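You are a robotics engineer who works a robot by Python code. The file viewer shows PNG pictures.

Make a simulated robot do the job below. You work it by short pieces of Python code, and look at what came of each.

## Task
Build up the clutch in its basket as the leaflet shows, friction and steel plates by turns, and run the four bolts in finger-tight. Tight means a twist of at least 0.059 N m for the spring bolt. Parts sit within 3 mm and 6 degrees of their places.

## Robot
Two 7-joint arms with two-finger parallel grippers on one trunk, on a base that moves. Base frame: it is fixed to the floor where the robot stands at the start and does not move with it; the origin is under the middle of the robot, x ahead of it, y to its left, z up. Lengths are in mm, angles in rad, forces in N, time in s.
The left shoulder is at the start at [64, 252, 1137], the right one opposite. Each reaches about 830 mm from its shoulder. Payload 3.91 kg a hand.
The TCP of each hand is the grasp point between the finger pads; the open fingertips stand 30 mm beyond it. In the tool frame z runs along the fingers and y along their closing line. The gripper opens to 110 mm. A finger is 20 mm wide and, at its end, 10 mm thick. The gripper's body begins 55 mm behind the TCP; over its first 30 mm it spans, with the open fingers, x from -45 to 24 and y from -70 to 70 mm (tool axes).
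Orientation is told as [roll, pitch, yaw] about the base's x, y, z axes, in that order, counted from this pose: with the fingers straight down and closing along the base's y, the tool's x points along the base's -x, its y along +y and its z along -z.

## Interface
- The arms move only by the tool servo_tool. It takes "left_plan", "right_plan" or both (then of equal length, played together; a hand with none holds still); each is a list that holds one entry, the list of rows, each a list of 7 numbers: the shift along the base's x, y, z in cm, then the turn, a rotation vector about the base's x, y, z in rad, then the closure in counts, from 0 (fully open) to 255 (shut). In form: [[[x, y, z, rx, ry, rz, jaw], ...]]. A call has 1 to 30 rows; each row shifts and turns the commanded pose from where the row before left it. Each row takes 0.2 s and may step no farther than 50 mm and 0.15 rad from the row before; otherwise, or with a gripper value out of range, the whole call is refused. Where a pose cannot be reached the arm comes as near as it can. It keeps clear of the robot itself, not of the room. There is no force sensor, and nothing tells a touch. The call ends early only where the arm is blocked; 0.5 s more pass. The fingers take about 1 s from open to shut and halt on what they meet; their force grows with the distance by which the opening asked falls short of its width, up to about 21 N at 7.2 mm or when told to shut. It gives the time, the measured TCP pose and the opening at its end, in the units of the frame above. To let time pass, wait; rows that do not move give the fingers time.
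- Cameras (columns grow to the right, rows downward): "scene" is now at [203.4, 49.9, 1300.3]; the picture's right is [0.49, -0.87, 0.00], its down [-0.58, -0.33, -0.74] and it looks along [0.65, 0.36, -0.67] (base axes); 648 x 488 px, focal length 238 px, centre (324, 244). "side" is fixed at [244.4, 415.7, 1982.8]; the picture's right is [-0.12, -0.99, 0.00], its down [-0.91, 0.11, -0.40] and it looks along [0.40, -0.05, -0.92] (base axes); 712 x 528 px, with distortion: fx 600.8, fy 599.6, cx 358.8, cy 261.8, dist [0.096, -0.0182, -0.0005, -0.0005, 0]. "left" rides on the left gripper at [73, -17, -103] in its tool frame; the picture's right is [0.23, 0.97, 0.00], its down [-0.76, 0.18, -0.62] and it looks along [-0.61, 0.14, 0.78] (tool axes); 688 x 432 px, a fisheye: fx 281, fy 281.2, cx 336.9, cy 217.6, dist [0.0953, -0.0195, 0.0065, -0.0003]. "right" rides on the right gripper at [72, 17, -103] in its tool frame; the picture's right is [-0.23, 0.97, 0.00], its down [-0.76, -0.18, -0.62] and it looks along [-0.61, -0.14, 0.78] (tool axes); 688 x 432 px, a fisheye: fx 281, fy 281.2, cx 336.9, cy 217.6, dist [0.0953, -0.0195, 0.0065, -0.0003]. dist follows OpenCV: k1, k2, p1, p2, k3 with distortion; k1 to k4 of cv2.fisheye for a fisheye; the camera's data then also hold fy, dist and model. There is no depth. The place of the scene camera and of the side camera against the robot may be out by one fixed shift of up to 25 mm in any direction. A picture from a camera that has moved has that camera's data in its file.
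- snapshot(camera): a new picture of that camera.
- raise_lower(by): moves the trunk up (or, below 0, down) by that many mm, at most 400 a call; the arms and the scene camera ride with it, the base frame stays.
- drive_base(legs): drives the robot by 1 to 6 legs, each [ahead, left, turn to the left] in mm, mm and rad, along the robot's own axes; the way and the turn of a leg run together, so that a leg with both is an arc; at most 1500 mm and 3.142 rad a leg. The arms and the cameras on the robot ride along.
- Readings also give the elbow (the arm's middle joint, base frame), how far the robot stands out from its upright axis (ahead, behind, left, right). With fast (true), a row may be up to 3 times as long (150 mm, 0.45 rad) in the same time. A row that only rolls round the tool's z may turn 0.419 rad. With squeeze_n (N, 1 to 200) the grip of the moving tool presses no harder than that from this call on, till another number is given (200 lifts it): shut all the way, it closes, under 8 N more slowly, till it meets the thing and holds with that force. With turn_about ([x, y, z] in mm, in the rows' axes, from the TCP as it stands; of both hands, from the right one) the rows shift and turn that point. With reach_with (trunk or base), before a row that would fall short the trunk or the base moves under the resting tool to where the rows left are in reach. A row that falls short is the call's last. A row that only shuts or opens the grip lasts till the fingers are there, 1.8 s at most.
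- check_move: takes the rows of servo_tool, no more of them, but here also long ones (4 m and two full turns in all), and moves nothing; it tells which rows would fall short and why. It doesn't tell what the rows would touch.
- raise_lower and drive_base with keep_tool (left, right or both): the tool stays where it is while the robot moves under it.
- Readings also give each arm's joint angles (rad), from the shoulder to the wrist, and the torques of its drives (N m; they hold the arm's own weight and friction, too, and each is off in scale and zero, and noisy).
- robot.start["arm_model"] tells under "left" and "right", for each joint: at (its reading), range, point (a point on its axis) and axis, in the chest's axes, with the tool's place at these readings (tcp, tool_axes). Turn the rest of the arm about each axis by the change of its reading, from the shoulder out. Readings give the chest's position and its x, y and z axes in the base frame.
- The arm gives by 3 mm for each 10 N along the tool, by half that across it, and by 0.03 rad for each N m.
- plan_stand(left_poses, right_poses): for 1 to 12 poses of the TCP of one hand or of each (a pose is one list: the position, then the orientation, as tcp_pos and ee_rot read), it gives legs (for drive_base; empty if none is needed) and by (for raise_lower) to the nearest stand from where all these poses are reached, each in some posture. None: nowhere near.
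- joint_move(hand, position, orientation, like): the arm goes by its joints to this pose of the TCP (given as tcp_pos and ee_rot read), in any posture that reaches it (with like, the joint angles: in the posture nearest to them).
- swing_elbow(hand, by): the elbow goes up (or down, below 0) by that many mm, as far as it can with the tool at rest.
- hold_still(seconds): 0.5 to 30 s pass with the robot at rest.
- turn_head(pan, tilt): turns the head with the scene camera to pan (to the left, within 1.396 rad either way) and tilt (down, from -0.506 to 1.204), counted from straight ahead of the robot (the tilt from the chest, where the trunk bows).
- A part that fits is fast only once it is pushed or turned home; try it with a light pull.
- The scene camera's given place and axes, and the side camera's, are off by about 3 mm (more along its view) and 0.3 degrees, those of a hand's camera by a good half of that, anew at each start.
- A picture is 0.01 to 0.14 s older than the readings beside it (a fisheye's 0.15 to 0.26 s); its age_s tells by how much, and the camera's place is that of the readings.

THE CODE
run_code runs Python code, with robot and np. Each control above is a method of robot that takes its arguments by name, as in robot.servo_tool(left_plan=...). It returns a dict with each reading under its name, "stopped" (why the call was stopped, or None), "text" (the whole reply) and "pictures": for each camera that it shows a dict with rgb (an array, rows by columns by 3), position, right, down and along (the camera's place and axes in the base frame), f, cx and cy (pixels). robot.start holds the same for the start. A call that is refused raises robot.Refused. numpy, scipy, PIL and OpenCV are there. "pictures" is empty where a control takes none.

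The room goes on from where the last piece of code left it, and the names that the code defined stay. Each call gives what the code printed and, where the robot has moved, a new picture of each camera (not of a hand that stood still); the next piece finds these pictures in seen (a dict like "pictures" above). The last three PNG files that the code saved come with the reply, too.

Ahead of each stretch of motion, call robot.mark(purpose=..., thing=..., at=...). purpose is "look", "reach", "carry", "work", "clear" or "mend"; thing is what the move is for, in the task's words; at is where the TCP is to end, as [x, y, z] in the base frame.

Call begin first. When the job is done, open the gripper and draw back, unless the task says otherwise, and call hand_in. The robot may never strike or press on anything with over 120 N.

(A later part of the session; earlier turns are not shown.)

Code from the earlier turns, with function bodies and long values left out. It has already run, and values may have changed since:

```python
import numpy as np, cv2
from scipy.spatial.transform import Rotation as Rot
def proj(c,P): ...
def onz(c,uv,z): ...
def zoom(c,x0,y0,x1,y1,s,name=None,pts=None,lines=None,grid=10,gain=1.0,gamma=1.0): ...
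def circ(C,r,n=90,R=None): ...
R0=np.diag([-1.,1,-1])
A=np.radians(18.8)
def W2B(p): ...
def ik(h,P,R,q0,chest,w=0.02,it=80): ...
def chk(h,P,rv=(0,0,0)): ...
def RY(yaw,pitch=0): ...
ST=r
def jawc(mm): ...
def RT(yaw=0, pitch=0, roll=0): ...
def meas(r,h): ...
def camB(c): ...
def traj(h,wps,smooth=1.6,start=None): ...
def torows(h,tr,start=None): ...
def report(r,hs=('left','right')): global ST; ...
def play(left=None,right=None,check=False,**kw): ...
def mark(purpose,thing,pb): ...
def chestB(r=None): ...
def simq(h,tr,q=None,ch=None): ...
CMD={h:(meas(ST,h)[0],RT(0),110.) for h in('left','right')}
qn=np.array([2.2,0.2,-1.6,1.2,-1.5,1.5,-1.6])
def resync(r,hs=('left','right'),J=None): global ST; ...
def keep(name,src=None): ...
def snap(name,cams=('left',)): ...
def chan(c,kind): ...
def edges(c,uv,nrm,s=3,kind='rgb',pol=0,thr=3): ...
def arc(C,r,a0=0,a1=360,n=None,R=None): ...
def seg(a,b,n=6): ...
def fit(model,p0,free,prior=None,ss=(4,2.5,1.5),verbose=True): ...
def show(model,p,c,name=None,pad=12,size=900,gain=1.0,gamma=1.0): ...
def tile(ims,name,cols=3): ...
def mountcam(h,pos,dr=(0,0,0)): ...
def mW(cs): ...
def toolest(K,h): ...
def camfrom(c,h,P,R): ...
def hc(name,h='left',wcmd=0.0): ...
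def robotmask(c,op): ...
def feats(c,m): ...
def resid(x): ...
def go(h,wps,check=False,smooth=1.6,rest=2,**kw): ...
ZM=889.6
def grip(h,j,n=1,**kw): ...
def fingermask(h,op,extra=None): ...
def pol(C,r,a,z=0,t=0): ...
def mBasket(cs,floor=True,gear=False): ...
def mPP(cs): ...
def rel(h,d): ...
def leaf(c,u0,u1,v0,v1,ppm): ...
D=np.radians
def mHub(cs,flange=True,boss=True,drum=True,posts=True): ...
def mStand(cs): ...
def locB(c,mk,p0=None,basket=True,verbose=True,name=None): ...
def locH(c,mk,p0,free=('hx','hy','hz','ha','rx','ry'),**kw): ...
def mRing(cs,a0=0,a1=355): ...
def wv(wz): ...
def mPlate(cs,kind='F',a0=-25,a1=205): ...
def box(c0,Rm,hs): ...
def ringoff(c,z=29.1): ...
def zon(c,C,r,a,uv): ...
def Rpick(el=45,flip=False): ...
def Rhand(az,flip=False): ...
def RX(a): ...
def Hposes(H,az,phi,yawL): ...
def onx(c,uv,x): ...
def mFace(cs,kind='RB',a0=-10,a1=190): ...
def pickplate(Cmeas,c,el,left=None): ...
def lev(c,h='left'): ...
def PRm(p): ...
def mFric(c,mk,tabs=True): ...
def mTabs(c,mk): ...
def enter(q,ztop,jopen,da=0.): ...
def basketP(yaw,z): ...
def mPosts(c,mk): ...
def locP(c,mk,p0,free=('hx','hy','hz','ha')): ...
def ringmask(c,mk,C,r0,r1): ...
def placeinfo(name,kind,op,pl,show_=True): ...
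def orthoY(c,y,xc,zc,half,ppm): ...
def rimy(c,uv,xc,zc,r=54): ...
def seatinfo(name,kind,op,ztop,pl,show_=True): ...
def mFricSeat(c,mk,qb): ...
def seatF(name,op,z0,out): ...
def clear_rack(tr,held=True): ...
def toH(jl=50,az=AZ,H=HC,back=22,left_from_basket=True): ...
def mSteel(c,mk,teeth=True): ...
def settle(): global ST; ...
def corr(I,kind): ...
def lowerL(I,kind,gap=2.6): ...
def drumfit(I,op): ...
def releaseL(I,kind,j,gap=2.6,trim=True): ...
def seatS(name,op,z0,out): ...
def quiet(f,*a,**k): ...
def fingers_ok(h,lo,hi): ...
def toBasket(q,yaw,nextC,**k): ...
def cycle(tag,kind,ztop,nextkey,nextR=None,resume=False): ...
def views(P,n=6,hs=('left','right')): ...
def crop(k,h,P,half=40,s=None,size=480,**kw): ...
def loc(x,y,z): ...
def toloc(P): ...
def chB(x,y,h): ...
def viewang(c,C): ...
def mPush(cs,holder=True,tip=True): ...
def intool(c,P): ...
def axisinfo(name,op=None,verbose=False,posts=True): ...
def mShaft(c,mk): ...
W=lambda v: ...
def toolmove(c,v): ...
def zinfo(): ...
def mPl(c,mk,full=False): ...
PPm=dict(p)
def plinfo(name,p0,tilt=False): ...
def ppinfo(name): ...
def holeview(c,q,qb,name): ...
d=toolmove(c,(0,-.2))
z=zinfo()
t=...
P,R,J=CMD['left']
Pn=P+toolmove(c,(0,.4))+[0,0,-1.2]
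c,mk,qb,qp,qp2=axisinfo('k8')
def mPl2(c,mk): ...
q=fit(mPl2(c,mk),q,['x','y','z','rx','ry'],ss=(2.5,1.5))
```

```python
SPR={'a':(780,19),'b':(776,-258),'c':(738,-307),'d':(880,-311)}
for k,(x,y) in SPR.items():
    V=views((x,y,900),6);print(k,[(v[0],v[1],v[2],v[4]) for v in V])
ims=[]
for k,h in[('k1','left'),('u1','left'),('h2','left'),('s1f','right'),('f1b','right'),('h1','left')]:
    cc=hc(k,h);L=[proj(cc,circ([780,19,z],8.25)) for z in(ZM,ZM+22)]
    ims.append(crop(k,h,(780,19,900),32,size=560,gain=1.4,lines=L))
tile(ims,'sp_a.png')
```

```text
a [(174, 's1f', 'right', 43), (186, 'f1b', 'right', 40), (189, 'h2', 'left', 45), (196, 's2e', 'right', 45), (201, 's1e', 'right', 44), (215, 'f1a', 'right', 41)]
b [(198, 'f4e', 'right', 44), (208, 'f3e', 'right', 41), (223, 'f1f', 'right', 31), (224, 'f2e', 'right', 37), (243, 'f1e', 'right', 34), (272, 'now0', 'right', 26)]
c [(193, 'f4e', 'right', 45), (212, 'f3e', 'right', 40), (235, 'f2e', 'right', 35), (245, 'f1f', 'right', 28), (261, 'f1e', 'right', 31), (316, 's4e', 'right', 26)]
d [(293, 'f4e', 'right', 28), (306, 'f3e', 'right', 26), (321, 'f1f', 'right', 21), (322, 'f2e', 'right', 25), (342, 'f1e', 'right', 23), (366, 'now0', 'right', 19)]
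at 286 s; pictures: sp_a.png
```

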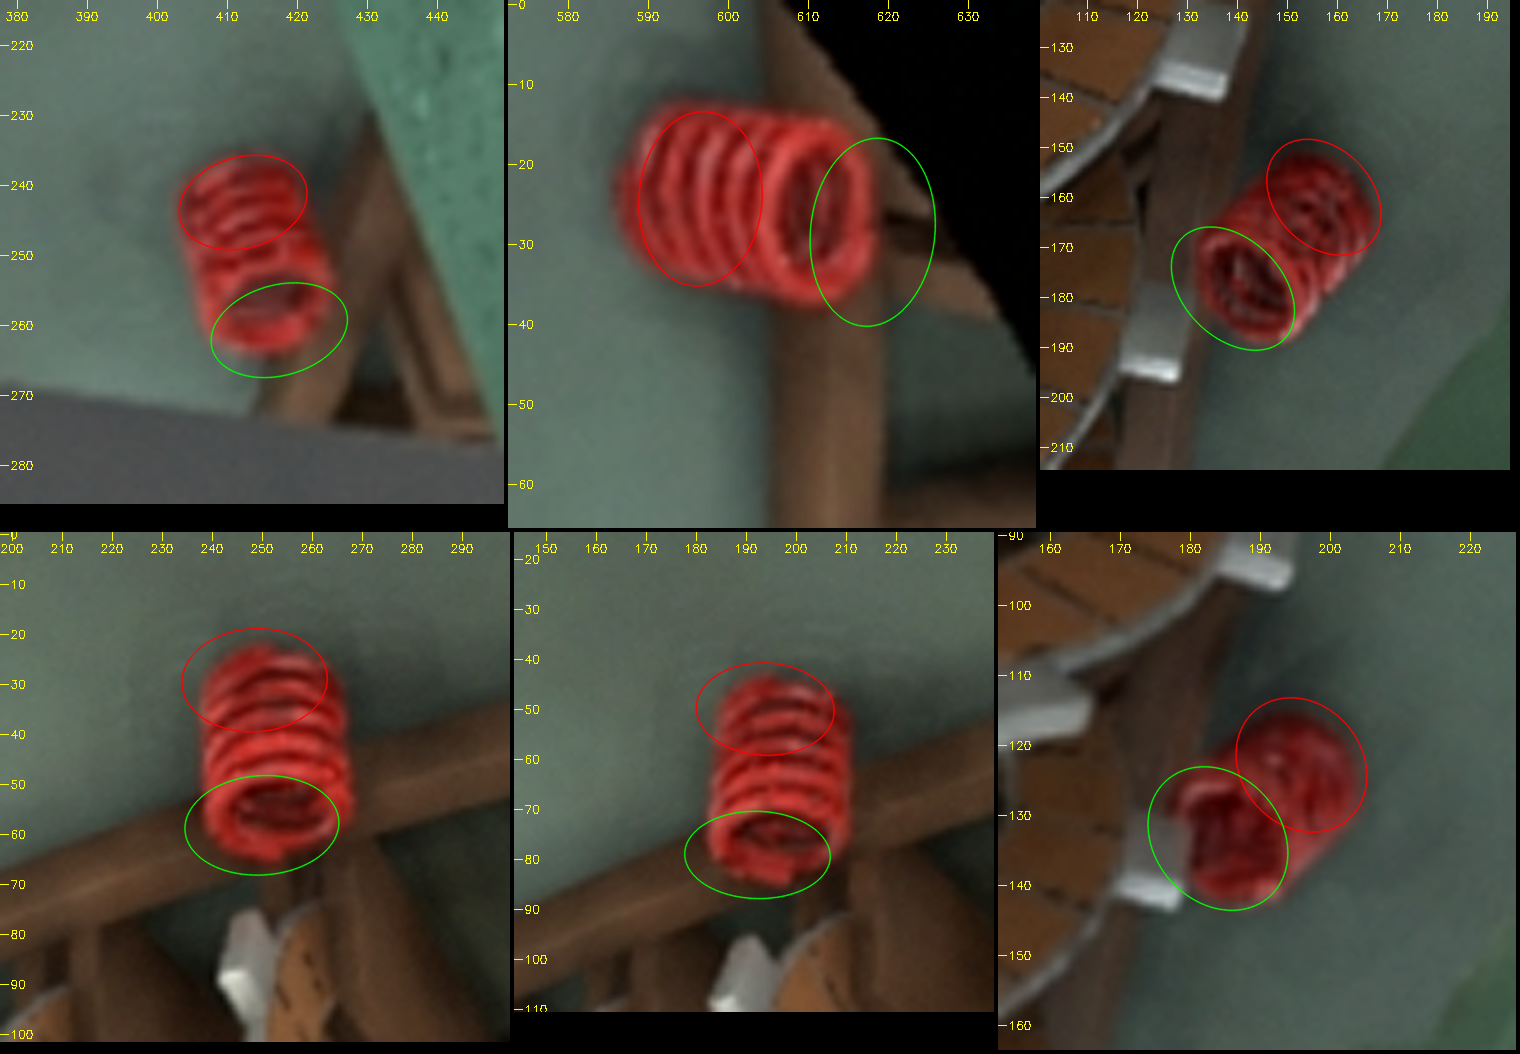

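```python
from scipy.optimize import least_squares
from scipy import ndimage as ndi
def redcontour(c,P,win=16,mk=None):
    uv=np.atleast_2d(proj(c,[P]))[0];d=np.linalg.norm(np.array(P)-c['position']);hp=int(win*1.25*281/d)+4
    x0,y0=max(0,int(uv[0])-hp),max(0,int(uv[1])-hp);im=c['rgb'][y0:int(uv[1])+hp,x0:int(uv[0])+hp].astype(np.float32)
    s=4;im=cv2.resize(im,None,fx=s,fy=s,interpolation=cv2.INTER_CUBIC)
    red=(im[...,0]-im[...,1])/(im[...,0]+im[...,1]+8)
    m=(red>0.27);lab,n=ndi.label(m)
    if n==0:return None
    k=1+np.argmax(ndi.sum(m,lab,range(1,n+1)));m=(lab==k).astype(np.uint8)
    pts=np.argwhere(m)[:,::-1].astype(np.int32);H=cv2.convexHull(pts)[:,0].astype(float)
    o=[]
    for a,b in zip(H,np.roll(H,-1,0)):
        n=max(1,int(np.linalg.norm(b-a)/3));o+=[a+(b-a)*i/n for i in range(n)]
    o=(np.array(o)+.5)/s-.5+[x0,y0]
    return o if mk is None else o[mk(o)]
def cylhull(c,x,y,z0,H,r,ax=(0,0)):
    P=np.vstack([circ([x,y,z0],r),circ([x+ax[0],y+ax[1],z0+H],r)]);return cv2.convexHull(proj(c,P).astype(np.float32))
def sdist(h,pts):
    H=h[:,0].astype(float);e=np.roll(H,-1,0)-H;n=np.c_[e[:,1],-e[:,0]];n/=np.linalg.norm(n,axis=1)[:,None]+1e-12
    if ((H.mean(0)-H)*n).sum()>0:n=-n
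    return ((pts[:,None]-H[None])*n[None]).sum(2).max(1)
def fitspring(c,x,y,z0=ZM,H=19,r=8,free=('x','y','H','r'),mk=None):
    p=dict(x=x,y=y,z0=z0,H=H,r=r);pts=redcontour(c,(x,y,z0+H/2),mk=mk)
    def f(v):
        q=dict(p,**dict(zip(free,v)));return sdist(cylhull(c,q['x'],q['y'],q['z0'],q['H'],q['r']),pts)
    v0=np.array([p[k] for k in free],float)
    o=least_squares(lambda u:f(v0+u-1),np.ones(len(free)),diff_step=.03,loss='soft_l1',f_scale=.5)
    p.update(zip(free,v0+o.x-1));p['res']=float(np.median(np.abs(o.fun)));p['pts']=pts;return p
fm=lambda p:' '.join('%s=%.2f'%(k,v) for k,v in p.items() if k!='pts')
for key,lst in dict(a=[('k1','left'),('h2','left'),('h1','left'),('s1f','right'),('f1b','right'),('s2e','right')],b=[('f4e','right'),('f3e','right'),('u1','left'),('u2','left')],c=[('f4e','right'),('f3e','right'),('u1','left'),('u2','left')],d=[('f4e','right'),('f3e','right'),('u1','left'),('u2','left')]).items():
    for k,h in lst:
        try:print(key,k,h,fm(fitspring(hc(k,h),*SPR[key])))
        except Exception as e:print(key,k,'ERR',e)
cc=hc('k1');print('rail',onz(cc,np.array([[430,229],[414,272.]]),ZM),'rail end',onz(cc,np.array([[453,162],[466,166.]]),ZM+7))
```

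```text
a k1 left x=780.35 y=18.41 z0=889.60 H=17.31 r=8.29 res=0.18
a h2 left x=780.41 y=20.82 z0=889.60 H=17.77 r=7.91 res=0.14
a h1 left x=780.36 y=20.83 z0=889.60 H=16.12 r=8.07 res=0.16
a s1f right x=784.12 y=19.25 z0=889.60 H=17.37 r=8.80 res=0.46
a f1b right x=783.85 y=19.13 z0=889.60 H=17.81 r=8.67 res=0.41
a s2e right x=784.15 y=19.57 z0=889.60 H=17.31 r=8.87 res=0.46
b f4e right x=777.62 y=-257.25 z0=889.60 H=17.11 r=8.18 res=0.21
b f3e right x=777.37 y=-257.06 z0=889.60 H=17.39 r=8.06 res=0.20
b u1 left x=771.18 y=-253.27 z0=889.60 H=16.84 r=7.15 res=0.13
b u2 left x=770.88 y=-252.04 z0=889.60 H=17.08 r=7.14 res=0.08
c f4e right x=739.83 y=-305.06 z0=889.60 H=17.53 r=8.16 res=0.09
c f3e right x=739.17 y=-304.61 z0=889.60 H=18.49 r=8.00 res=0.16
c u1 left x=734.38 y=-301.19 z0=889.60 H=16.76 r=7.61 res=0.15
c u2 left x=734.37 y=-299.79 z0=889.60 H=17.19 r=7.49 res=0.07
d f4e right x=889.17 y=-310.15 z0=889.60 H=17.98 r=7.98 res=0.13
d f3e right x=889.47 y=-310.18 z0=889.60 H=18.17 r=7.94 res=0.19
d u1 left x=881.75 y=-305.06 z0=889.60 H=17.23 r=7.63 res=0.12
d u2 left x=880.43 y=-303.58 z0=889.60 H=17.41 r=7.37 res=0.14
rail [[791.87  35.7  889.6 ]
 [792.02 -20.48 889.6 ]] rail end [[788.52 103.49 896.6 ]
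 [799.46 101.54 896.6 ]]
at 286 s; pictures: none, as the robot has not moved
```

```python
print(qn)
def tiltR(yaw,tilt):  # fingers lean away from the robot by tilt (about the closing axis)
    R=RT(D(yaw));f=np.array([np.cos(D(yaw)),np.sin(D(yaw)),0]);s=np.sign(f[0]);return Rot.from_rotvec(-s*D(tilt)*np.cross([0,0,1],f)).as_matrix()@R
print(tiltR(160,12)[:,2])
T={'post57':((696,332,1012),192,0),'post57h':((696,332,1055),192,0),'post147':((661,324,1012),192,0),'post327':((704,298,1012),192,0),'sa':((780,20,930),180,0),'sb':((774,-255,930),190,0),'sc':((737,-303,930),190,0),'sd0':((885,-308,930),160,0),'sd':((885,-308,930),160,12),'sdh':((885,-308,985),160,12),'b1':((565,-112,940),240,0),'b2':((565,-167,940),240,0),'b4':((565,-278,940),240,0)}
for st in[(225,-280,0.09),(225,-290,0.0),(235,-300,0.0),(225,-270,-0.08)]:
    ch=chB(*st);sh=ch[0]+ch[1]@[20,252,0];print('stand',np.round(st,2),'shoulder',sh.round())
    for k,(P,yw,tl) in T.items():
        q,e,er,el=ik('left',np.array(P,float),tiltR(yw,tl),np.array([2.35,.6,-1.95,1.6,-1.35,1.4,1.]),ch,w=0.002)
        print('   %-8s d %3.0f err %5.1f'%(k,np.hypot(P[0]-sh[0],P[1]-sh[1]),e),q.round(2),el.round())
```

```text
[ 2.2  0.2 -1.6  1.2 -1.5  1.5 -1.6]
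[ 0.2  -0.07 -0.98]
stand [ 225.   -280.      0.09] shoulder [ 268.  -25. 1137.]
   post57   d 557 err   0.0 [ 2.45  1.16 -1.99  1.21 -1.4   1.59  0.14] [ 392.  281. 1190.]
   post57h  d 557 err   0.0 [ 2.53  1.13 -1.99  1.17 -1.4   1.68  0.12] [ 395.  277. 1205.]
   post147  d 525 err   0.0 [ 2.47  1.28 -1.94  1.4  -1.46  1.64  0.21] [ 355.  295. 1178.]
   post327  d 542 err   0.0 [ 2.46  1.14 -1.99  1.3  -1.4   1.58  0.24] [ 396.  279. 1193.]
   sa       d 514 err   0.0 [ 2.25  0.66 -1.95  1.48 -1.38  1.34  0.67] [ 526.  183. 1185.]
   sb       d 556 err   0.0 [ 2.2   0.04 -1.88  1.24 -1.31  1.34  1.22] [ 599.   -9. 1183.]
   sc       d 545 err   0.0 [ 2.21 -0.04 -1.87  1.3  -1.31  1.33  1.36] [ 598.  -35. 1186.]
   sd0      d 679 err  75.4 [ 2.02 -0.37 -1.82  0.09 -1.31  1.53  0.13] [ 580. -145. 1125.]
   sd       d 679 err   0.0 [ 2.05 -0.35 -1.81  0.38 -1.4   1.29  0.29] [ 583. -138. 1133.]
   sdh      d 679 err   0.0 [ 2.14 -0.35 -1.78  0.36 -1.36  1.37  0.27] [ 581. -140. 1162.]
   b1       d 309 err   0.0 [ 2.43  0.64 -2.01  2.33 -1.47  1.21  2.56] [ 518.  175. 1235.]
   b2       d 329 err   0.0 [ 2.42  0.45 -1.97  2.26 -1.44  1.18  2.67] [ 550.  120. 1242.]
   b4       d 390 err   0.0 [ 2.4   0.1  -1.9   2.03 -1.36  1.16  2.78] [ 583.    8. 1246.]
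stand [ 225. -290.    0.] shoulder [ 291.  -40. 1137.]
   post57   d 550 err   0.0 [ 2.47  1.32 -1.93  1.25 -1.49  1.66  0.12] [ 394.  276. 1172.]
   post57h  d 550 err   0.0 [ 2.54  1.29 -1.91  1.21 -1.5   1.76  0.11] [ 399.  273. 1185.]
   post147  d 519 err   0.0 [ 2.46  1.45 -1.86  1.43 -1.54  1.71  0.19] [ 358.  287. 1158.]
   post327  d 533 err   0.0 [ 2.47  1.31 -1.93  1.35 -1.48  1.65  0.23] [ 397.  275. 1174.]
   sa       d 493 err   0.0 [ 2.29  0.84 -1.99  1.58 -1.4   1.34  0.69] [ 530.  189. 1185.]
   sb       d 529 err   0.0 [ 2.23  0.21 -1.91  1.4  -1.33  1.32  1.3 ] [ 618.    2. 1191.]
   sc       d 518 err   0.0 [ 2.24  0.12 -1.9   1.45 -1.33  1.3   1.44] [ 620.  -27. 1194.]
   sd0      d 652 err  10.0 [ 2.02 -0.37 -1.84  0.1  -1.3   1.53  0.13] [ 590. -187. 1125.]
   sd       d 652 err   0.0 [ 2.11 -0.06 -1.84  0.8  -1.42  1.24  0.51] [ 621.  -89. 1153.]
   sdh      d 652 err   0.0 [ 2.2  -0.06 -1.81  0.79 -1.38  1.32  0.49] [ 618.  -88. 1182.]
   b1       d 283 err   0.0 [ 2.46  0.79 -2.05  2.42 -1.5   1.24  2.59] [ 527.  178. 1228.]
   b2       d 302 err   0.0 [ 2.44  0.59 -2.01  2.35 -1.47  1.2   2.72] [ 565.  122. 1240.]
   b4       d 363 err   0.0 [ 2.41  0.22 -1.93  2.13 -1.38  1.16  2.85] [ 603.    4. 1249.]
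stand [ 235. -300.    0.] shoulder [ 301.  -50. 1137.]
   post57   d 549 err   0.0 [ 2.47  1.35 -1.91  1.26 -1.51  1.67  0.1 ] [ 396.  269. 1169.]
   post57h  d 549 err   0.0 [ 2.54  1.32 -1.89  1.22 -1.52  1.77  0.09] [ 401.  266. 1182.]
   post147  d 519 err   0.0 [ 2.46  1.48 -1.84  1.43 -1.55  1.72  0.16] [ 359.  279. 1155.]
   post327  d 532 err   0.0 [ 2.47  1.34 -1.91  1.36 -1.5   1.67  0.21] [ 398.  268. 1171.]
   sa       d 484 err   0.0 [ 2.3   0.88 -2.    1.62 -1.41  1.34  0.69] [ 530.  189. 1185.]
   sb       d 516 err   0.0 [ 2.24  0.25 -1.92  1.47 -1.34  1.31  1.32] [ 626.    5. 1194.]
   sc       d 504 err   0.0 [ 2.25  0.16 -1.9   1.52 -1.34  1.29  1.47] [ 629.  -25. 1198.]
   sd0      d 639 err   0.0 [ 2.07 -0.23 -1.85  0.41 -1.3   1.49  0.27] [ 619. -153. 1138.]
   sd       d 639 err   0.0 [ 2.13  0.   -1.85  0.92 -1.44  1.23  0.57] [ 633.  -77. 1159.]
   sdh      d 639 err   0.0 [ 2.21  0.01 -1.82  0.92 -1.39  1.31  0.55] [ 630.  -77. 1188.]
   b1       d 271 err   0.0 [ 2.47  0.83 -2.06  2.46 -1.51  1.25  2.59] [ 528.  179. 1225.]
   b2       d 289 err   0.0 [ 2.45  0.62 -2.01  2.4  -1.48  1.2   2.74] [ 569.  122. 1239.]
   b4       d 349 err   0.0 [ 2.42  0.24 -1.93  2.18 -1.4   1.15  2.88] [ 611.    3. 1250.]
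stand [ 225.   -270.     -0.08] shoulder [ 311.  -26. 1137.]
   post57   d 526 err   0.0 [ 2.46  1.48 -1.84  1.39 -1.56  1.73  0.2 ] [ 393.  298. 1154.]
   post57h  d 526 err   0.0 [ 2.53  1.45 -1.8   1.35 -1.57  1.84  0.19] [ 401.  295. 1164.]
   post147  d 495 err   0.0 [ 2.46  1.6  -1.79  1.55 -1.59  1.78  0.25] [ 359.  305. 1140.]
   post327  d 509 err   0.0 [ 2.46  1.46 -1.85  1.48 -1.54  1.72  0.3 ] [ 399.  296. 1156.]
   sa       d 471 err   0.0 [ 2.32  0.94 -2.02  1.68 -1.43  1.34  0.77] [ 544.  208. 1186.]
   sb       d 517 err   0.0 [ 2.24  0.28 -1.92  1.46 -1.33  1.3   1.37] [ 638.   12. 1194.]
   sc       d 509 err   0.0 [ 2.25  0.18 -1.91  1.5  -1.33  1.29  1.51] [ 639.  -21. 1197.]
   sd0      d 640 err   0.0 [ 2.06 -0.21 -1.86  0.37 -1.29  1.49  0.29] [ 622. -148. 1136.]
   sd       d 640 err   0.0 [ 2.13  0.03 -1.86  0.91 -1.44  1.23  0.6 ] [ 641.  -69. 1160.]
   sdh      d 640 err   0.0 [ 2.22  0.04 -1.83  0.91 -1.39  1.31  0.59] [ 638.  -69. 1188.]
   b1       d 269 err   0.0 [ 2.47  0.82 -2.06  2.47 -1.51  1.24  2.69] [ 557.  181. 1227.]
   b2       d 291 err   0.0 [ 2.45  0.61 -2.01  2.39 -1.48  1.19  2.82] [ 593.  120. 1240.]
   b4       d 358 err   0.0 [ 2.42  0.24 -1.94  2.15 -1.39  1.15  2.93] [ 624.    0. 1250.]
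at 286 s; pictures: none, as the robot has not moved
```

```python
P,R,J=CMD['left']
w=[dict(p=P+[0,0,10],v=10),dict(p=[P[0],P[1]-3,1030],v=20),dict(p=[725,175,1035],R=RT(D(232)),j=60,v=40),dict(p=[776,35,1000],R=RT(D(184)),j=30,v=40),dict(p=[780,19,962],R=RT(D(180)),v=18)]
t=traj('left',w);o=simq('left',t);print(len(t),o[:,7].max(),o[:,6].max());print(np.array([np.r_[x[0],x[2]] for x in t]).round())
mark('reach','spring',[780,20,930])
play(left=t+[t[-1]]*2);settle();snap('a1')
def springinfo(name,x,y,free=('x','y','H','r'),z0=ZM,H=17.7,r=8.1,png=None):
    c=hc(name);mk=fingermask('left',ST['left_opening']);s=fitspring(c,x,y,z0,H,r,free,mk)
    e=intool(c,[s['x'],s['y'],s['z0']]);print(fm(s),'base in tool',e,'tcp',c['tcp'])
    if png:zoom(c,295,105,385,205,9,png,gain=1.3,lines=[proj(c,circ([s['x'],s['y'],z],s['r'])) for z in(s['z0'],s['z0']+s['H'])],pts=s['pts'][::2])
    return c,s,e
c,s,e=springinfo('a1',780.4,20,png='a1.png')
```

```text
19 0.0010865097037301625 2.347672676671671
[[ 684.  308. 1002.  104.]
 [ 684.  307. 1014.  104.]
 [ 685.  300. 1027.   98.]
 [ 690.  283. 1031.   91.]
 [ 697.  264. 1032.   85.]
 [ 703.  244. 1032.   78.]
 [ 709.  225. 1033.   72.]
 [ 715.  205. 1034.   65.]
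 [ 722.  186. 1034.   59.]
 [ 729.  165. 1032.   54.]
 [ 737.  143. 1027.   49.]
 [ 745.  121. 1021.   45.]
 [ 753.   98. 1016.   40.]
 [ 761.   76. 1010.   35.]
 [ 769.   54. 1005.   30.]
 [ 775.   36.  996.   30.]
 [ 778.   27.  981.   30.]
 [ 779.   21.  967.   30.]
 [ 780.   19.  962.   30.]]
left tcp [778.85  19.55 962.1 ] err [-1.15  0.55  0.1 ] roterr [ 2.  1. -1.] open 30.4 
   q [ 2.2   0.15 -1.81  1.11 -1.33  1.45  0.84] tau [23.36  0.74  7.55 -1.59  0.09  0.14 -0.08] elbow [ 554.  226. 1181.]
["left joints allow a turn about the tool's z of: [3.84, -2.269]"]
x=779.40 y=19.78 z0=889.60 H=18.49 r=7.84 res=0.22 base in tool [ -0.84   0.44 -73.22] tcp [778.71  20.08 962.83]
at 291 s; pictures: scene, left, side, a1.png
```

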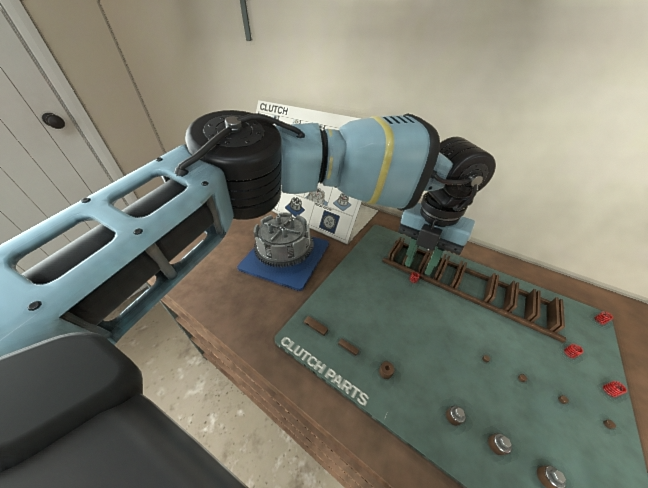

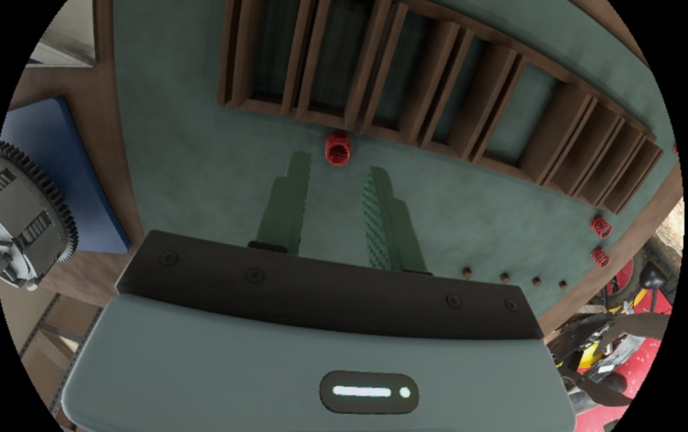

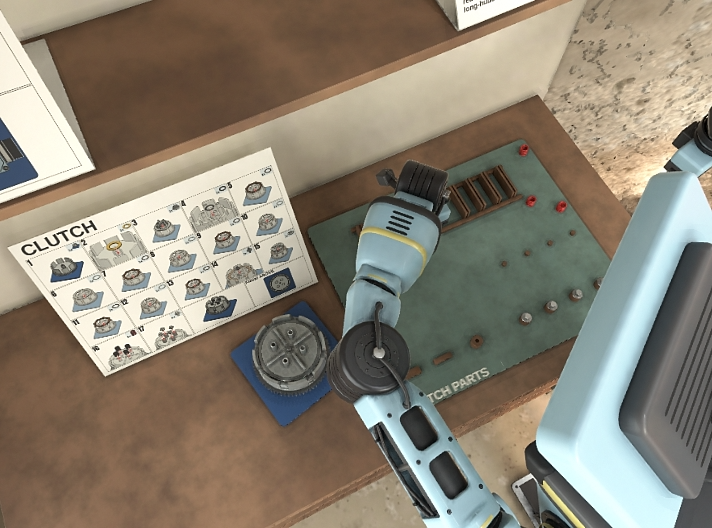

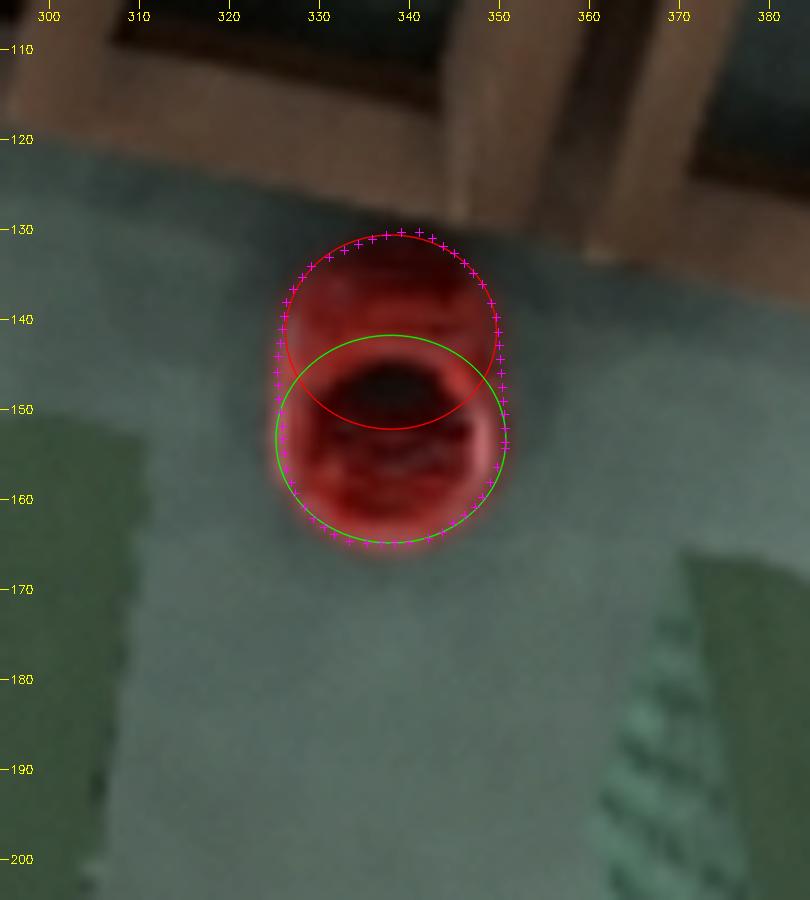

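```python
P,R,J=CMD['left'];d=toolmove(c,(e[0]+.5,e[1]));Pn=P+d+[0,0,930.5-c['tcp'][2]]
t=traj('left',[dict(p=(P+Pn)/2+d/2,v=12,j=25),dict(p=Pn,v=8)],1.2)
quiet(play,left=t+[t[-1]]*2);print(zinfo());snap('a2')
c,s,e=springinfo('a2',s['x'],s['y'],png='a2.png')
if abs(e[1])<1.6 and abs(e[0])<2.5:
    d=toolmove(c,(0,e[1])) if abs(e[1])>.5 else 0*d
    quiet(play,left=([(Pn+d,R,25.)] if abs(e[1])>.5 else [])+[(Pn+d,R,0.)]*(2 if abs(e[1])>.5 else 1));settle();print(zinfo());snap('a3')
    c,s,e=springinfo('a3',s['x'],s['y'],free=('x','y','H'),r=s['r'],png='a3.png')
```

```text
{'z': np.float64(931.7), 'lag': np.float64(2.0), 't1': 22.27, 't3': 7.3, 'op': 24.6}
x=779.80 y=18.79 z0=889.60 H=18.44 r=7.75 res=0.20 base in tool [ -1.13   0.38 -41.7 ] tcp [778.76  19.12 931.31]
{'z': np.float64(931.6), 'lag': np.float64(1.9), 't1': 23.25, 't3': 7.1, 'op': 15.3}
x=779.45 y=18.78 z0=889.60 H=18.19 r=7.75 res=0.23 base in tool [ -0.8    0.35 -41.66] tcp [778.74  19.08 931.26]
at 294 s; pictures: scene, left, side, a2.png, a3.png
```

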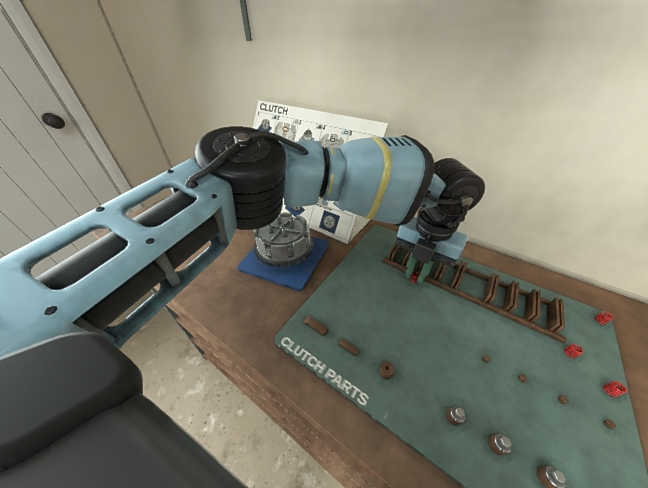

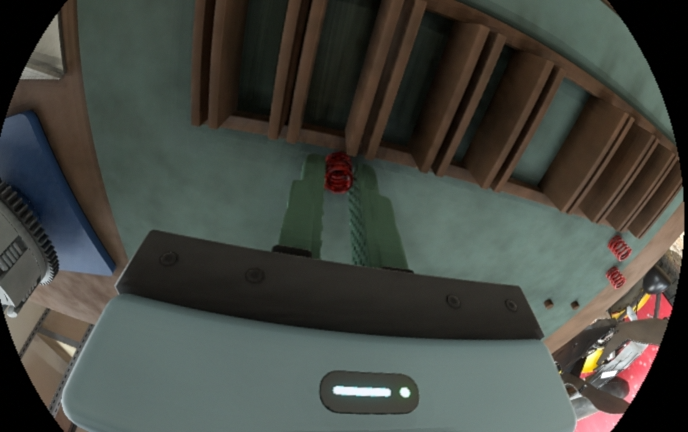

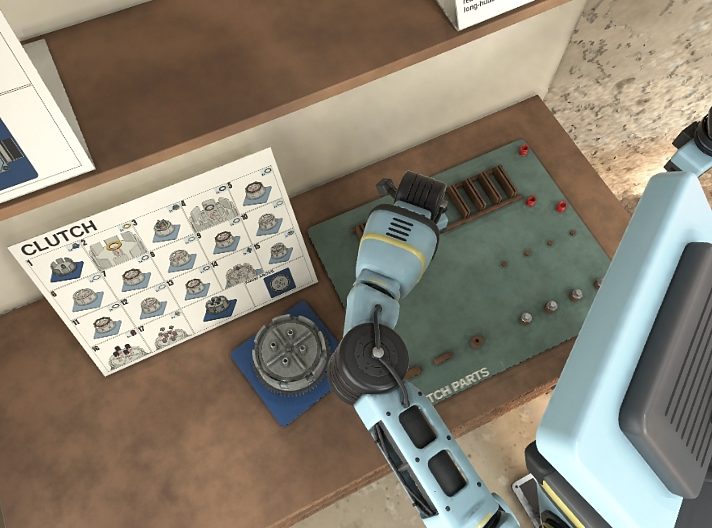

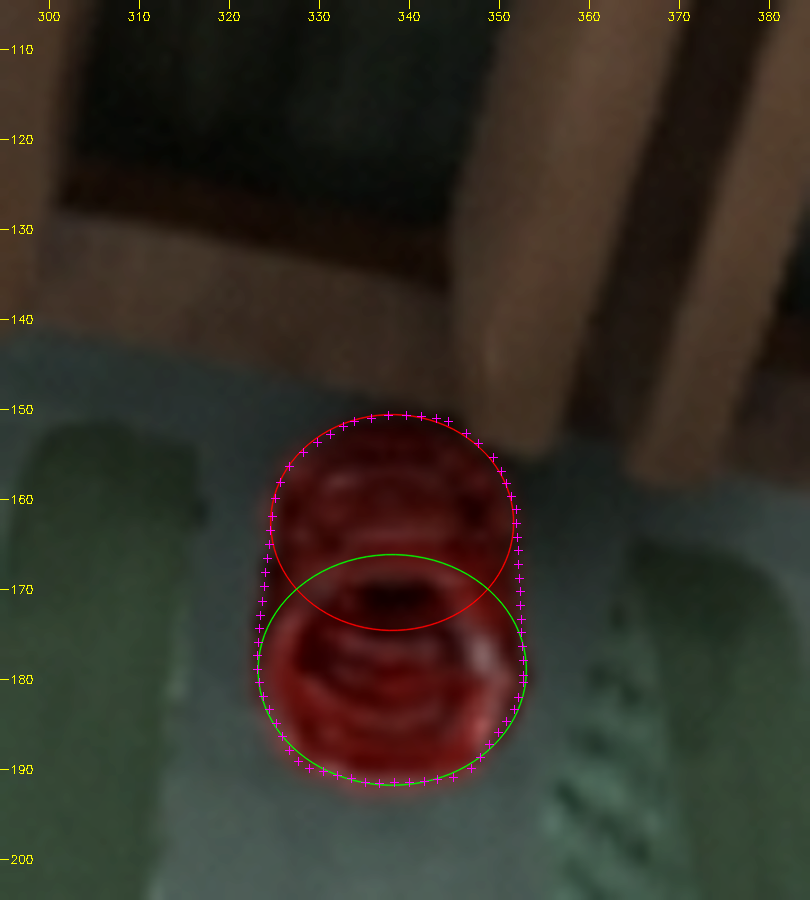

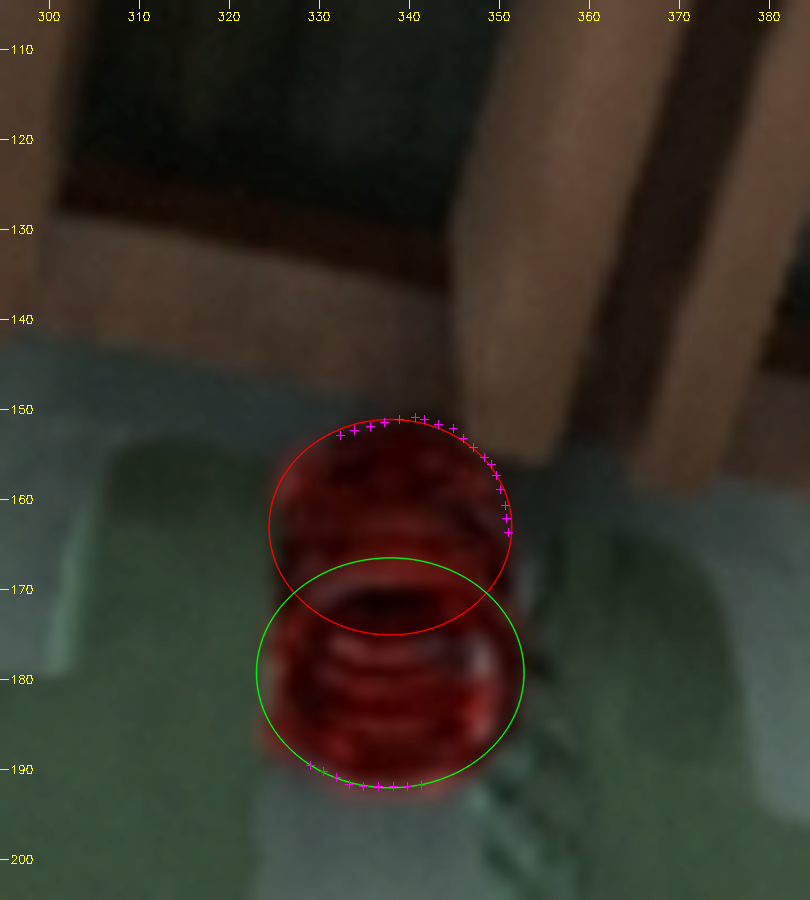

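```python
HA=12.4
def postP(k,yaw,z):
    b=basketP(yaw,z);return pol(b,25,HA+45+90*k,z)
def carrySpring(k,e,via,yaw=192.4,R1=None,gap=10,bias=(0,0)):
    P,R,J=CMD['left'];R1=RT(D(yaw)) if R1 is None else R1
    Pb=postP(k,yaw,984+gap)-R1@R0@np.array(e)+[bias[0],bias[1],-1]
    w=[dict(p=P+[0,0,10],v=8),dict(p=P+[0,0,48],v=22)]+via+[dict(p=Pb+[0,-22,22],R=R1,v=36),dict(p=Pb+[0,0,10],v=16),dict(p=Pb,v=8)]
    t=traj('left',w);o=simq('left',t);print(len(t),'ik err',o[:,7].max().round(2),'q2',o[:,1].min().round(2),o[:,1].max().round(2));assert o[:,7].max()<1
    assert all(x[0][2]>1031 for x in t if x[0][1]>225)
    mark('carry','spring',Pb-[0,0,gap+18]);quiet(play,left=t+[t[-1]]*2);settle();print(zinfo())
def postinfo(name,k,e,r=7.75,H=18.3,png=None,done=()):
    c=hc(name);mk=fingermask('left',ST['left_opening'],[np.array([[x,y,z] for x in(-11,11) for y in(-10,10) for z in(20,44)])]);yaw=np.degrees(np.arctan2(-c['toolR'][1,0],-c['toolR'][0,0]));b0=basketP(yaw,0)
    qb=locB(c,mk,dict(x=b0[0],y=b0[1]))
    qp=locP(c,mk,dict(hx=qb['x'],hy=qb['y'],hz=qb['zt']-33.7,ha=HA),('hx','hy'))
    T=pol([qp['hx'],qp['hy']],25,HA+45+90*k,qb['zt']+16.6);Tb=pol([qb['x'],qb['y']],25,HA+45+90*k,qb['zt']+16.6)
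    S=c['tcp']+c['toolR']@R0@np.array(e)
    print('post-spring',(T-S).round(2),'by basket',(Tb-S).round(2),'in tool',intool(c,T),intool(c,Tb))
    if png:
        L=[proj(c,circ(pol([qp['hx'],qp['hy']],25,HA+45+90*j,T[2]),rr)) for j in range(4) for rr in(5.1,3)]+[proj(c,circ(S+[0,0,z],r)) for z in(0,H)]
        zoom(c,250,80,430,230,6,png,gain=1.5,lines=L)
    return c,T,Tb,S
eS=np.array([-.9,.15,-41.7])
carrySpring(3,eS,[dict(p=[755,110,1040],R=RT(D(186)),v=38)],bias=(1.3,-1.3))
snap('a4');c,T,Tb,S=postinfo('a4',3,eS,png='a4.png')
```

```text
16 ik err 0.0 q2 0.14 0.88
{'z': np.float64(1036.0), 'lag': np.float64(1.3), 't1': 18.48, 't3': 8.17, 'op': 15.3}
n 117 med|r| 0.20 x=681.19(0.04) y=310.43(0.04) zt=967.55(0.10) sa=12.82(0.06)
n 46 med|r| 0.24 hx=681.10(0.05) hy=310.54(0.05)
post-spring [  0.11  -0.73 -10.3 ] by basket [  0.2   -0.84 -10.3 ] in tool [ -0.88   0.87 -52.  ] [ -0.94   0.99 -52.  ]
at 298 s; pictures: scene, left, side, a4.png
```

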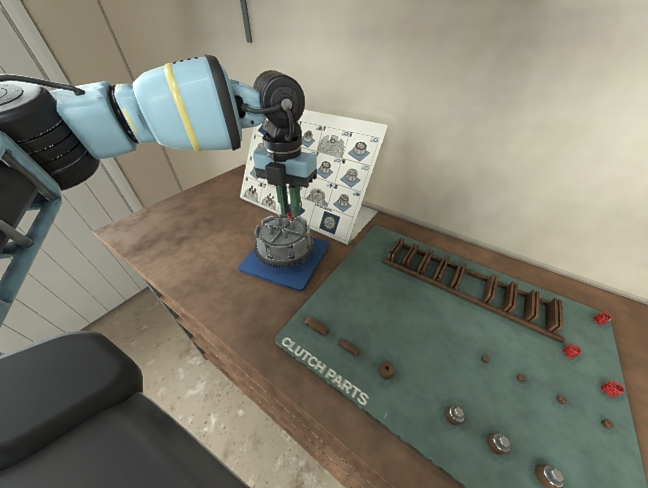

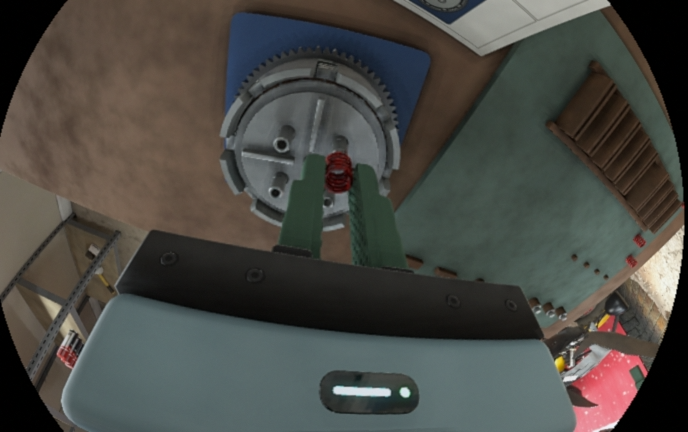

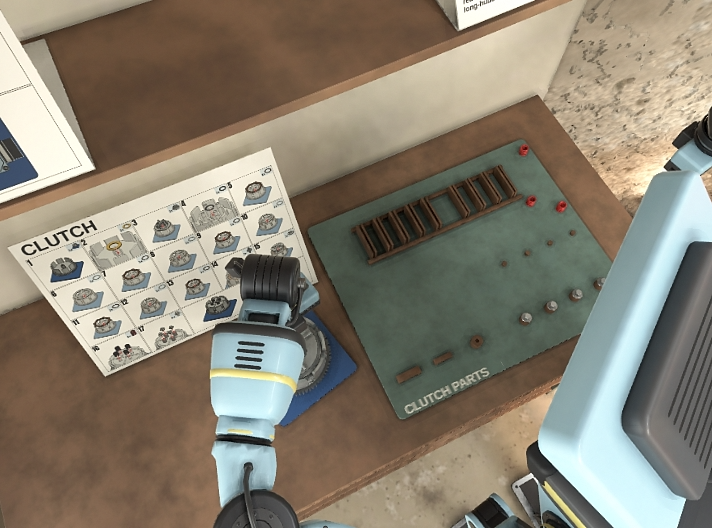

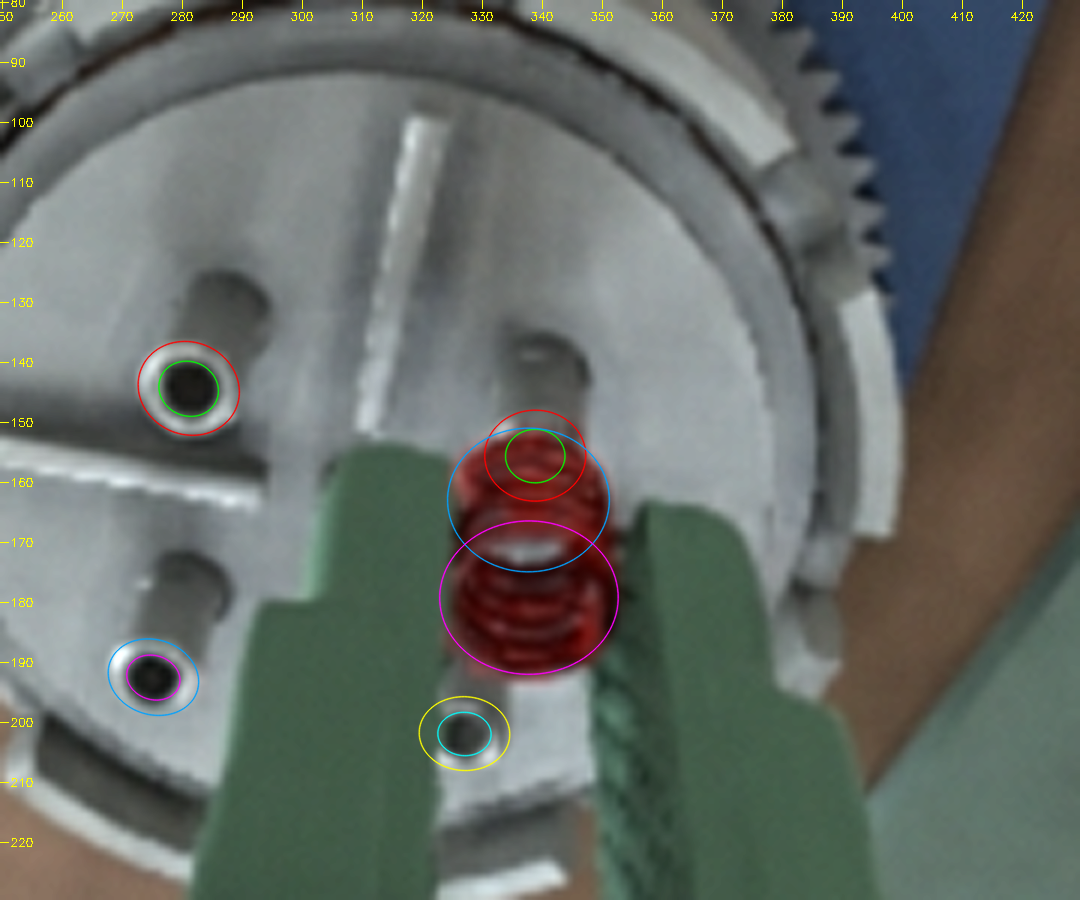

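```python
def respring(name,e,r=7.9):
    c=hc(name);cl=lev(c);mk=fingermask('left',ST['left_opening']+2)
    s=fitspring(cl,e[0],e[1],e[2],18.3,r,('x','y','H'),mk);print('spring in hand',fm(s));return s
s=respring('a4',eS)
eS=np.array([(s['x']+eS[0])/2 if abs(s['x']-eS[0])>1 else s['x'],.1,eS[2]]);print(eS)
def lowerSpring(tag,k,e,c,T):
    P,R,J=CMD['left'];S=c['tcp']+c['toolR']@R0@e;d=T-S
    t=traj('left',[dict(p=P+[d[0],d[1],-2],t=1),dict(p=P+[d[0],d[1],d[2]+2.5],v=4)],1.2);quiet(play,left=t+[t[-1]]*3);z0=zinfo();print(z0)
    snap(tag);c,T,Tb,S=postinfo(tag,k,e);d=T-S
    assert np.hypot(*d[:2])<1.5
    P,R,J=CMD['left'];dd=np.r_[d[:2],0]*(np.hypot(*d[:2])>.3)
    t=traj('left',[dict(p=P+dd+[0,0,-.5],t=1),dict(p=P+dd+[0,0,d[2]-4],v=2.5)],1.2);quiet(play,left=t+[t[-1]]*2);z=zinfo();print(z)
    assert z['lag']<z0['lag']+1.6 and z['t1']>z0['t1']-1.5
    P,R,J=CMD['left'];t=traj('left',[dict(p=P+[0,0,-14],v=5)],1.2);quiet(play,left=t+[t[-1]]*2);print(zinfo())
lowerSpring('a5',3,eS,c,T);settle();snap('a6');c,T,Tb,S=postinfo('a6',3,eS,png='a6.png')
```

```text
spring in hand x=0.07 y=0.26 z0=-41.70 H=16.57 r=7.90 res=0.24
[  0.07   0.1  -41.7 ]
{'z': np.float64(1028.0), 'lag': np.float64(1.1), 't1': 18.53, 't3': 8.19, 'op': 15.3}
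n 113 med|r| 0.16 x=680.56(0.04) y=310.20(0.04) zt=967.26(0.10) sa=12.83(0.06)
n 46 med|r| 0.24 hx=680.41(0.05) hy=310.26(0.05)
post-spring [-0.58 -0.18 -2.33] by basket [-0.44 -0.24 -2.33] in tool [  0.68   0.15 -44.03] [  0.55   0.23 -44.03]
{'z': np.float64(1020.9), 'lag': np.float64(0.3), 't1': 18.92, 't3': 8.39, 'op': 15.3}
{'z': np.float64(1007.3), 'lag': np.float64(0.7), 't1': 18.35, 't3': 8.51, 'op': 15.3}
n 106 med|r| 0.18 x=681.71(0.04) y=310.64(0.03) zt=967.40(0.11) sa=12.83(0.05)
n 47 med|r| 0.31 hx=681.66(0.05) hy=310.70(0.05)
post-spring [ 0.79 -0.19 18.01] by basket [ 0.84 -0.25 18.01] in tool [ -0.63   0.49 -23.69] [ -0.66   0.57 -23.69]
at 303 s; pictures: scene, left, side, a6.png
```

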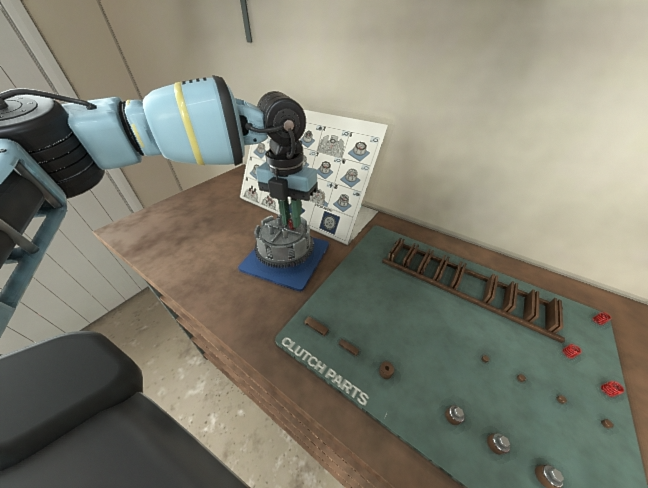

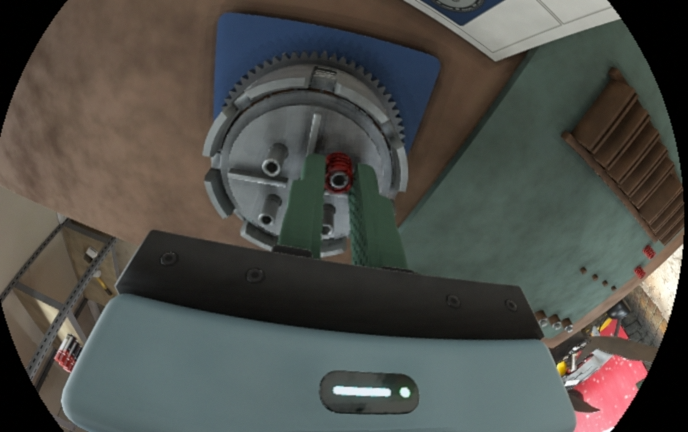

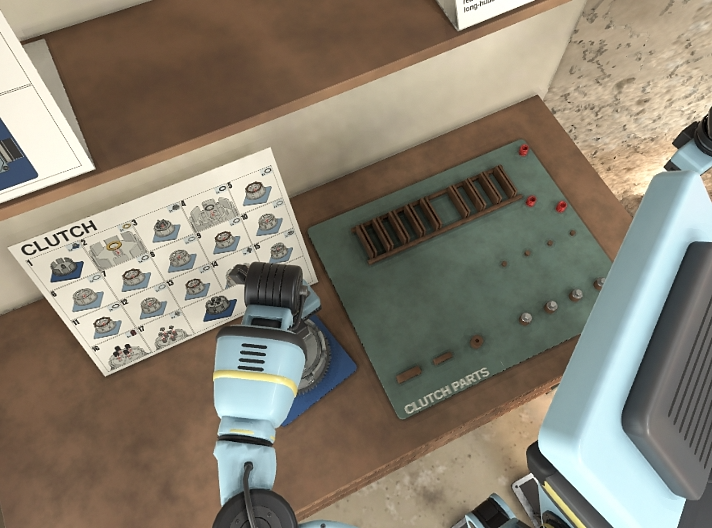

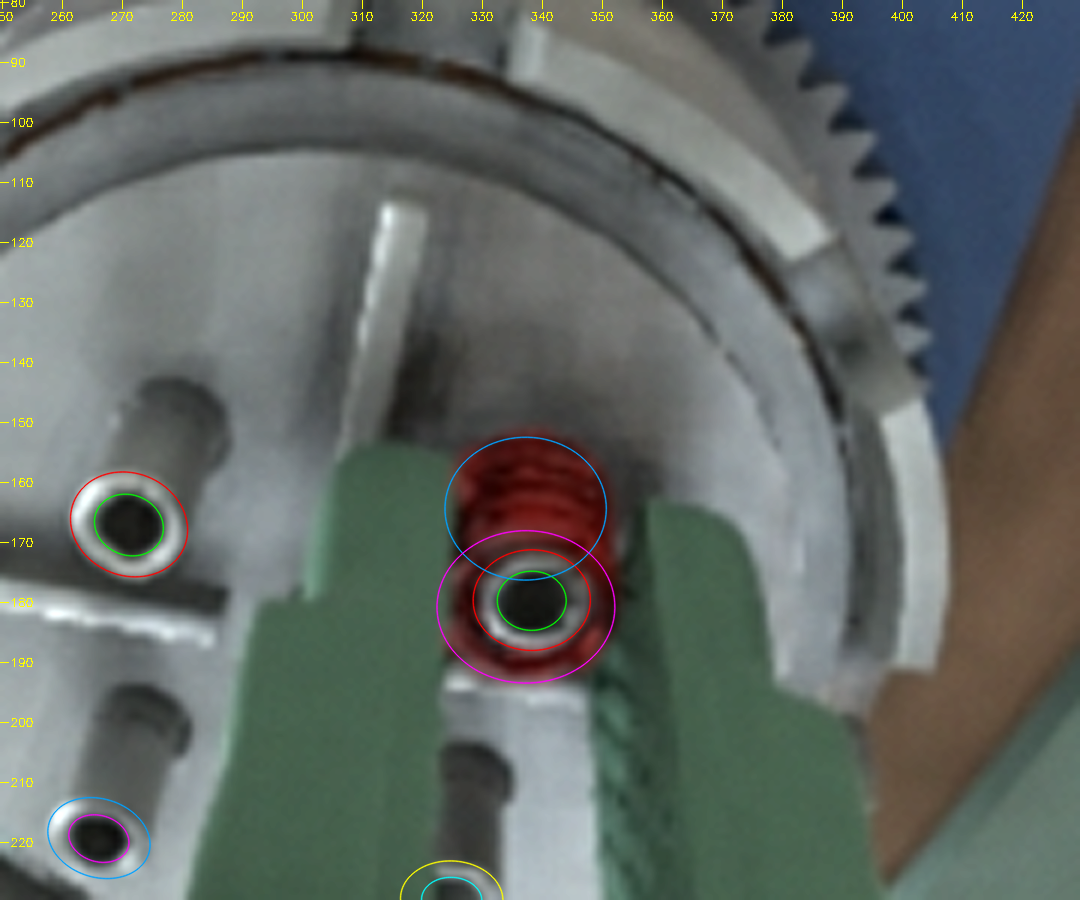

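```python
def releaseSpring():
    P,R,J=CMD['left'];Pn=P+[0,0,-1.2];mark('clear','spring',Pn+[0,0,30])
    quiet(play,left=[(Pn,R,0.),(Pn,R,25.),(Pn,R,25.)]);print(zinfo())
releaseSpring();assert ST['left_opening']>21
P,R,J=CMD['left'];quiet(go,'left',[dict(p=P+[0,0,12],v=9),dict(p=[P[0],P[1],1036],v=18)],rest=1);snap('a7')
mark('reach','spring',[774,-255,931])
r=robot.drive_base(legs=[[25,-193,-0.071]]);print(r['stopped'],r['robot x, y, heading'],r['stands out'])
resync(r);xb,yb=W2B([*r['robot x, y, heading'][:2],0])[:2];hd=r['robot x, y, heading'][2]-A;print(xb,yb,hd);print(CMD['left'][0],CMD['right'][0]);print(r['text'][-400:])
snap('a8',('left','scene','side'))
c=hc('a7');zoom(c,250,80,430,230,6,'a7.png',gain=1.5)
```

```text
{'z': np.float64(1006.5), 'lag': np.float64(1.1), 't1': 17.97, 't3': 8.17, 'op': 25.3}
stopped in leg 1: the robot was blocked (the scanner: something stands in the base's way); the commanded pose is now the measured one [222.6, -51.2, 0.402] [647.0, 290.0, 564.0, 623.0]
194.22412170595183 -120.20478587623542 0.07387810062506606
[ 716.09  249.75 1036.7 ] [ 636.74 -446.31 1089.5 ]
n, up): [-402.0, 113.0]
robot x, y, heading: [222.6, -51.2, 0.402]
stands out: [647.0, 290.0, 564.0, 623.0]
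chest position: [264.2, -33.5, 1147.1]
chest axes: [[0.8218, 0.3517, -0.4483], [-0.3935, 0.9193, 0.0], [0.4121, 0.1764, 0.8939]]
head pan, tilt: [0.51, 0.731]
stopped in leg 1: the robot was blocked (the scanner: something stands in the base's way); the commanded pose is now the measured one
at 308 s; pictures: scene, right, left, side, a7.png
```

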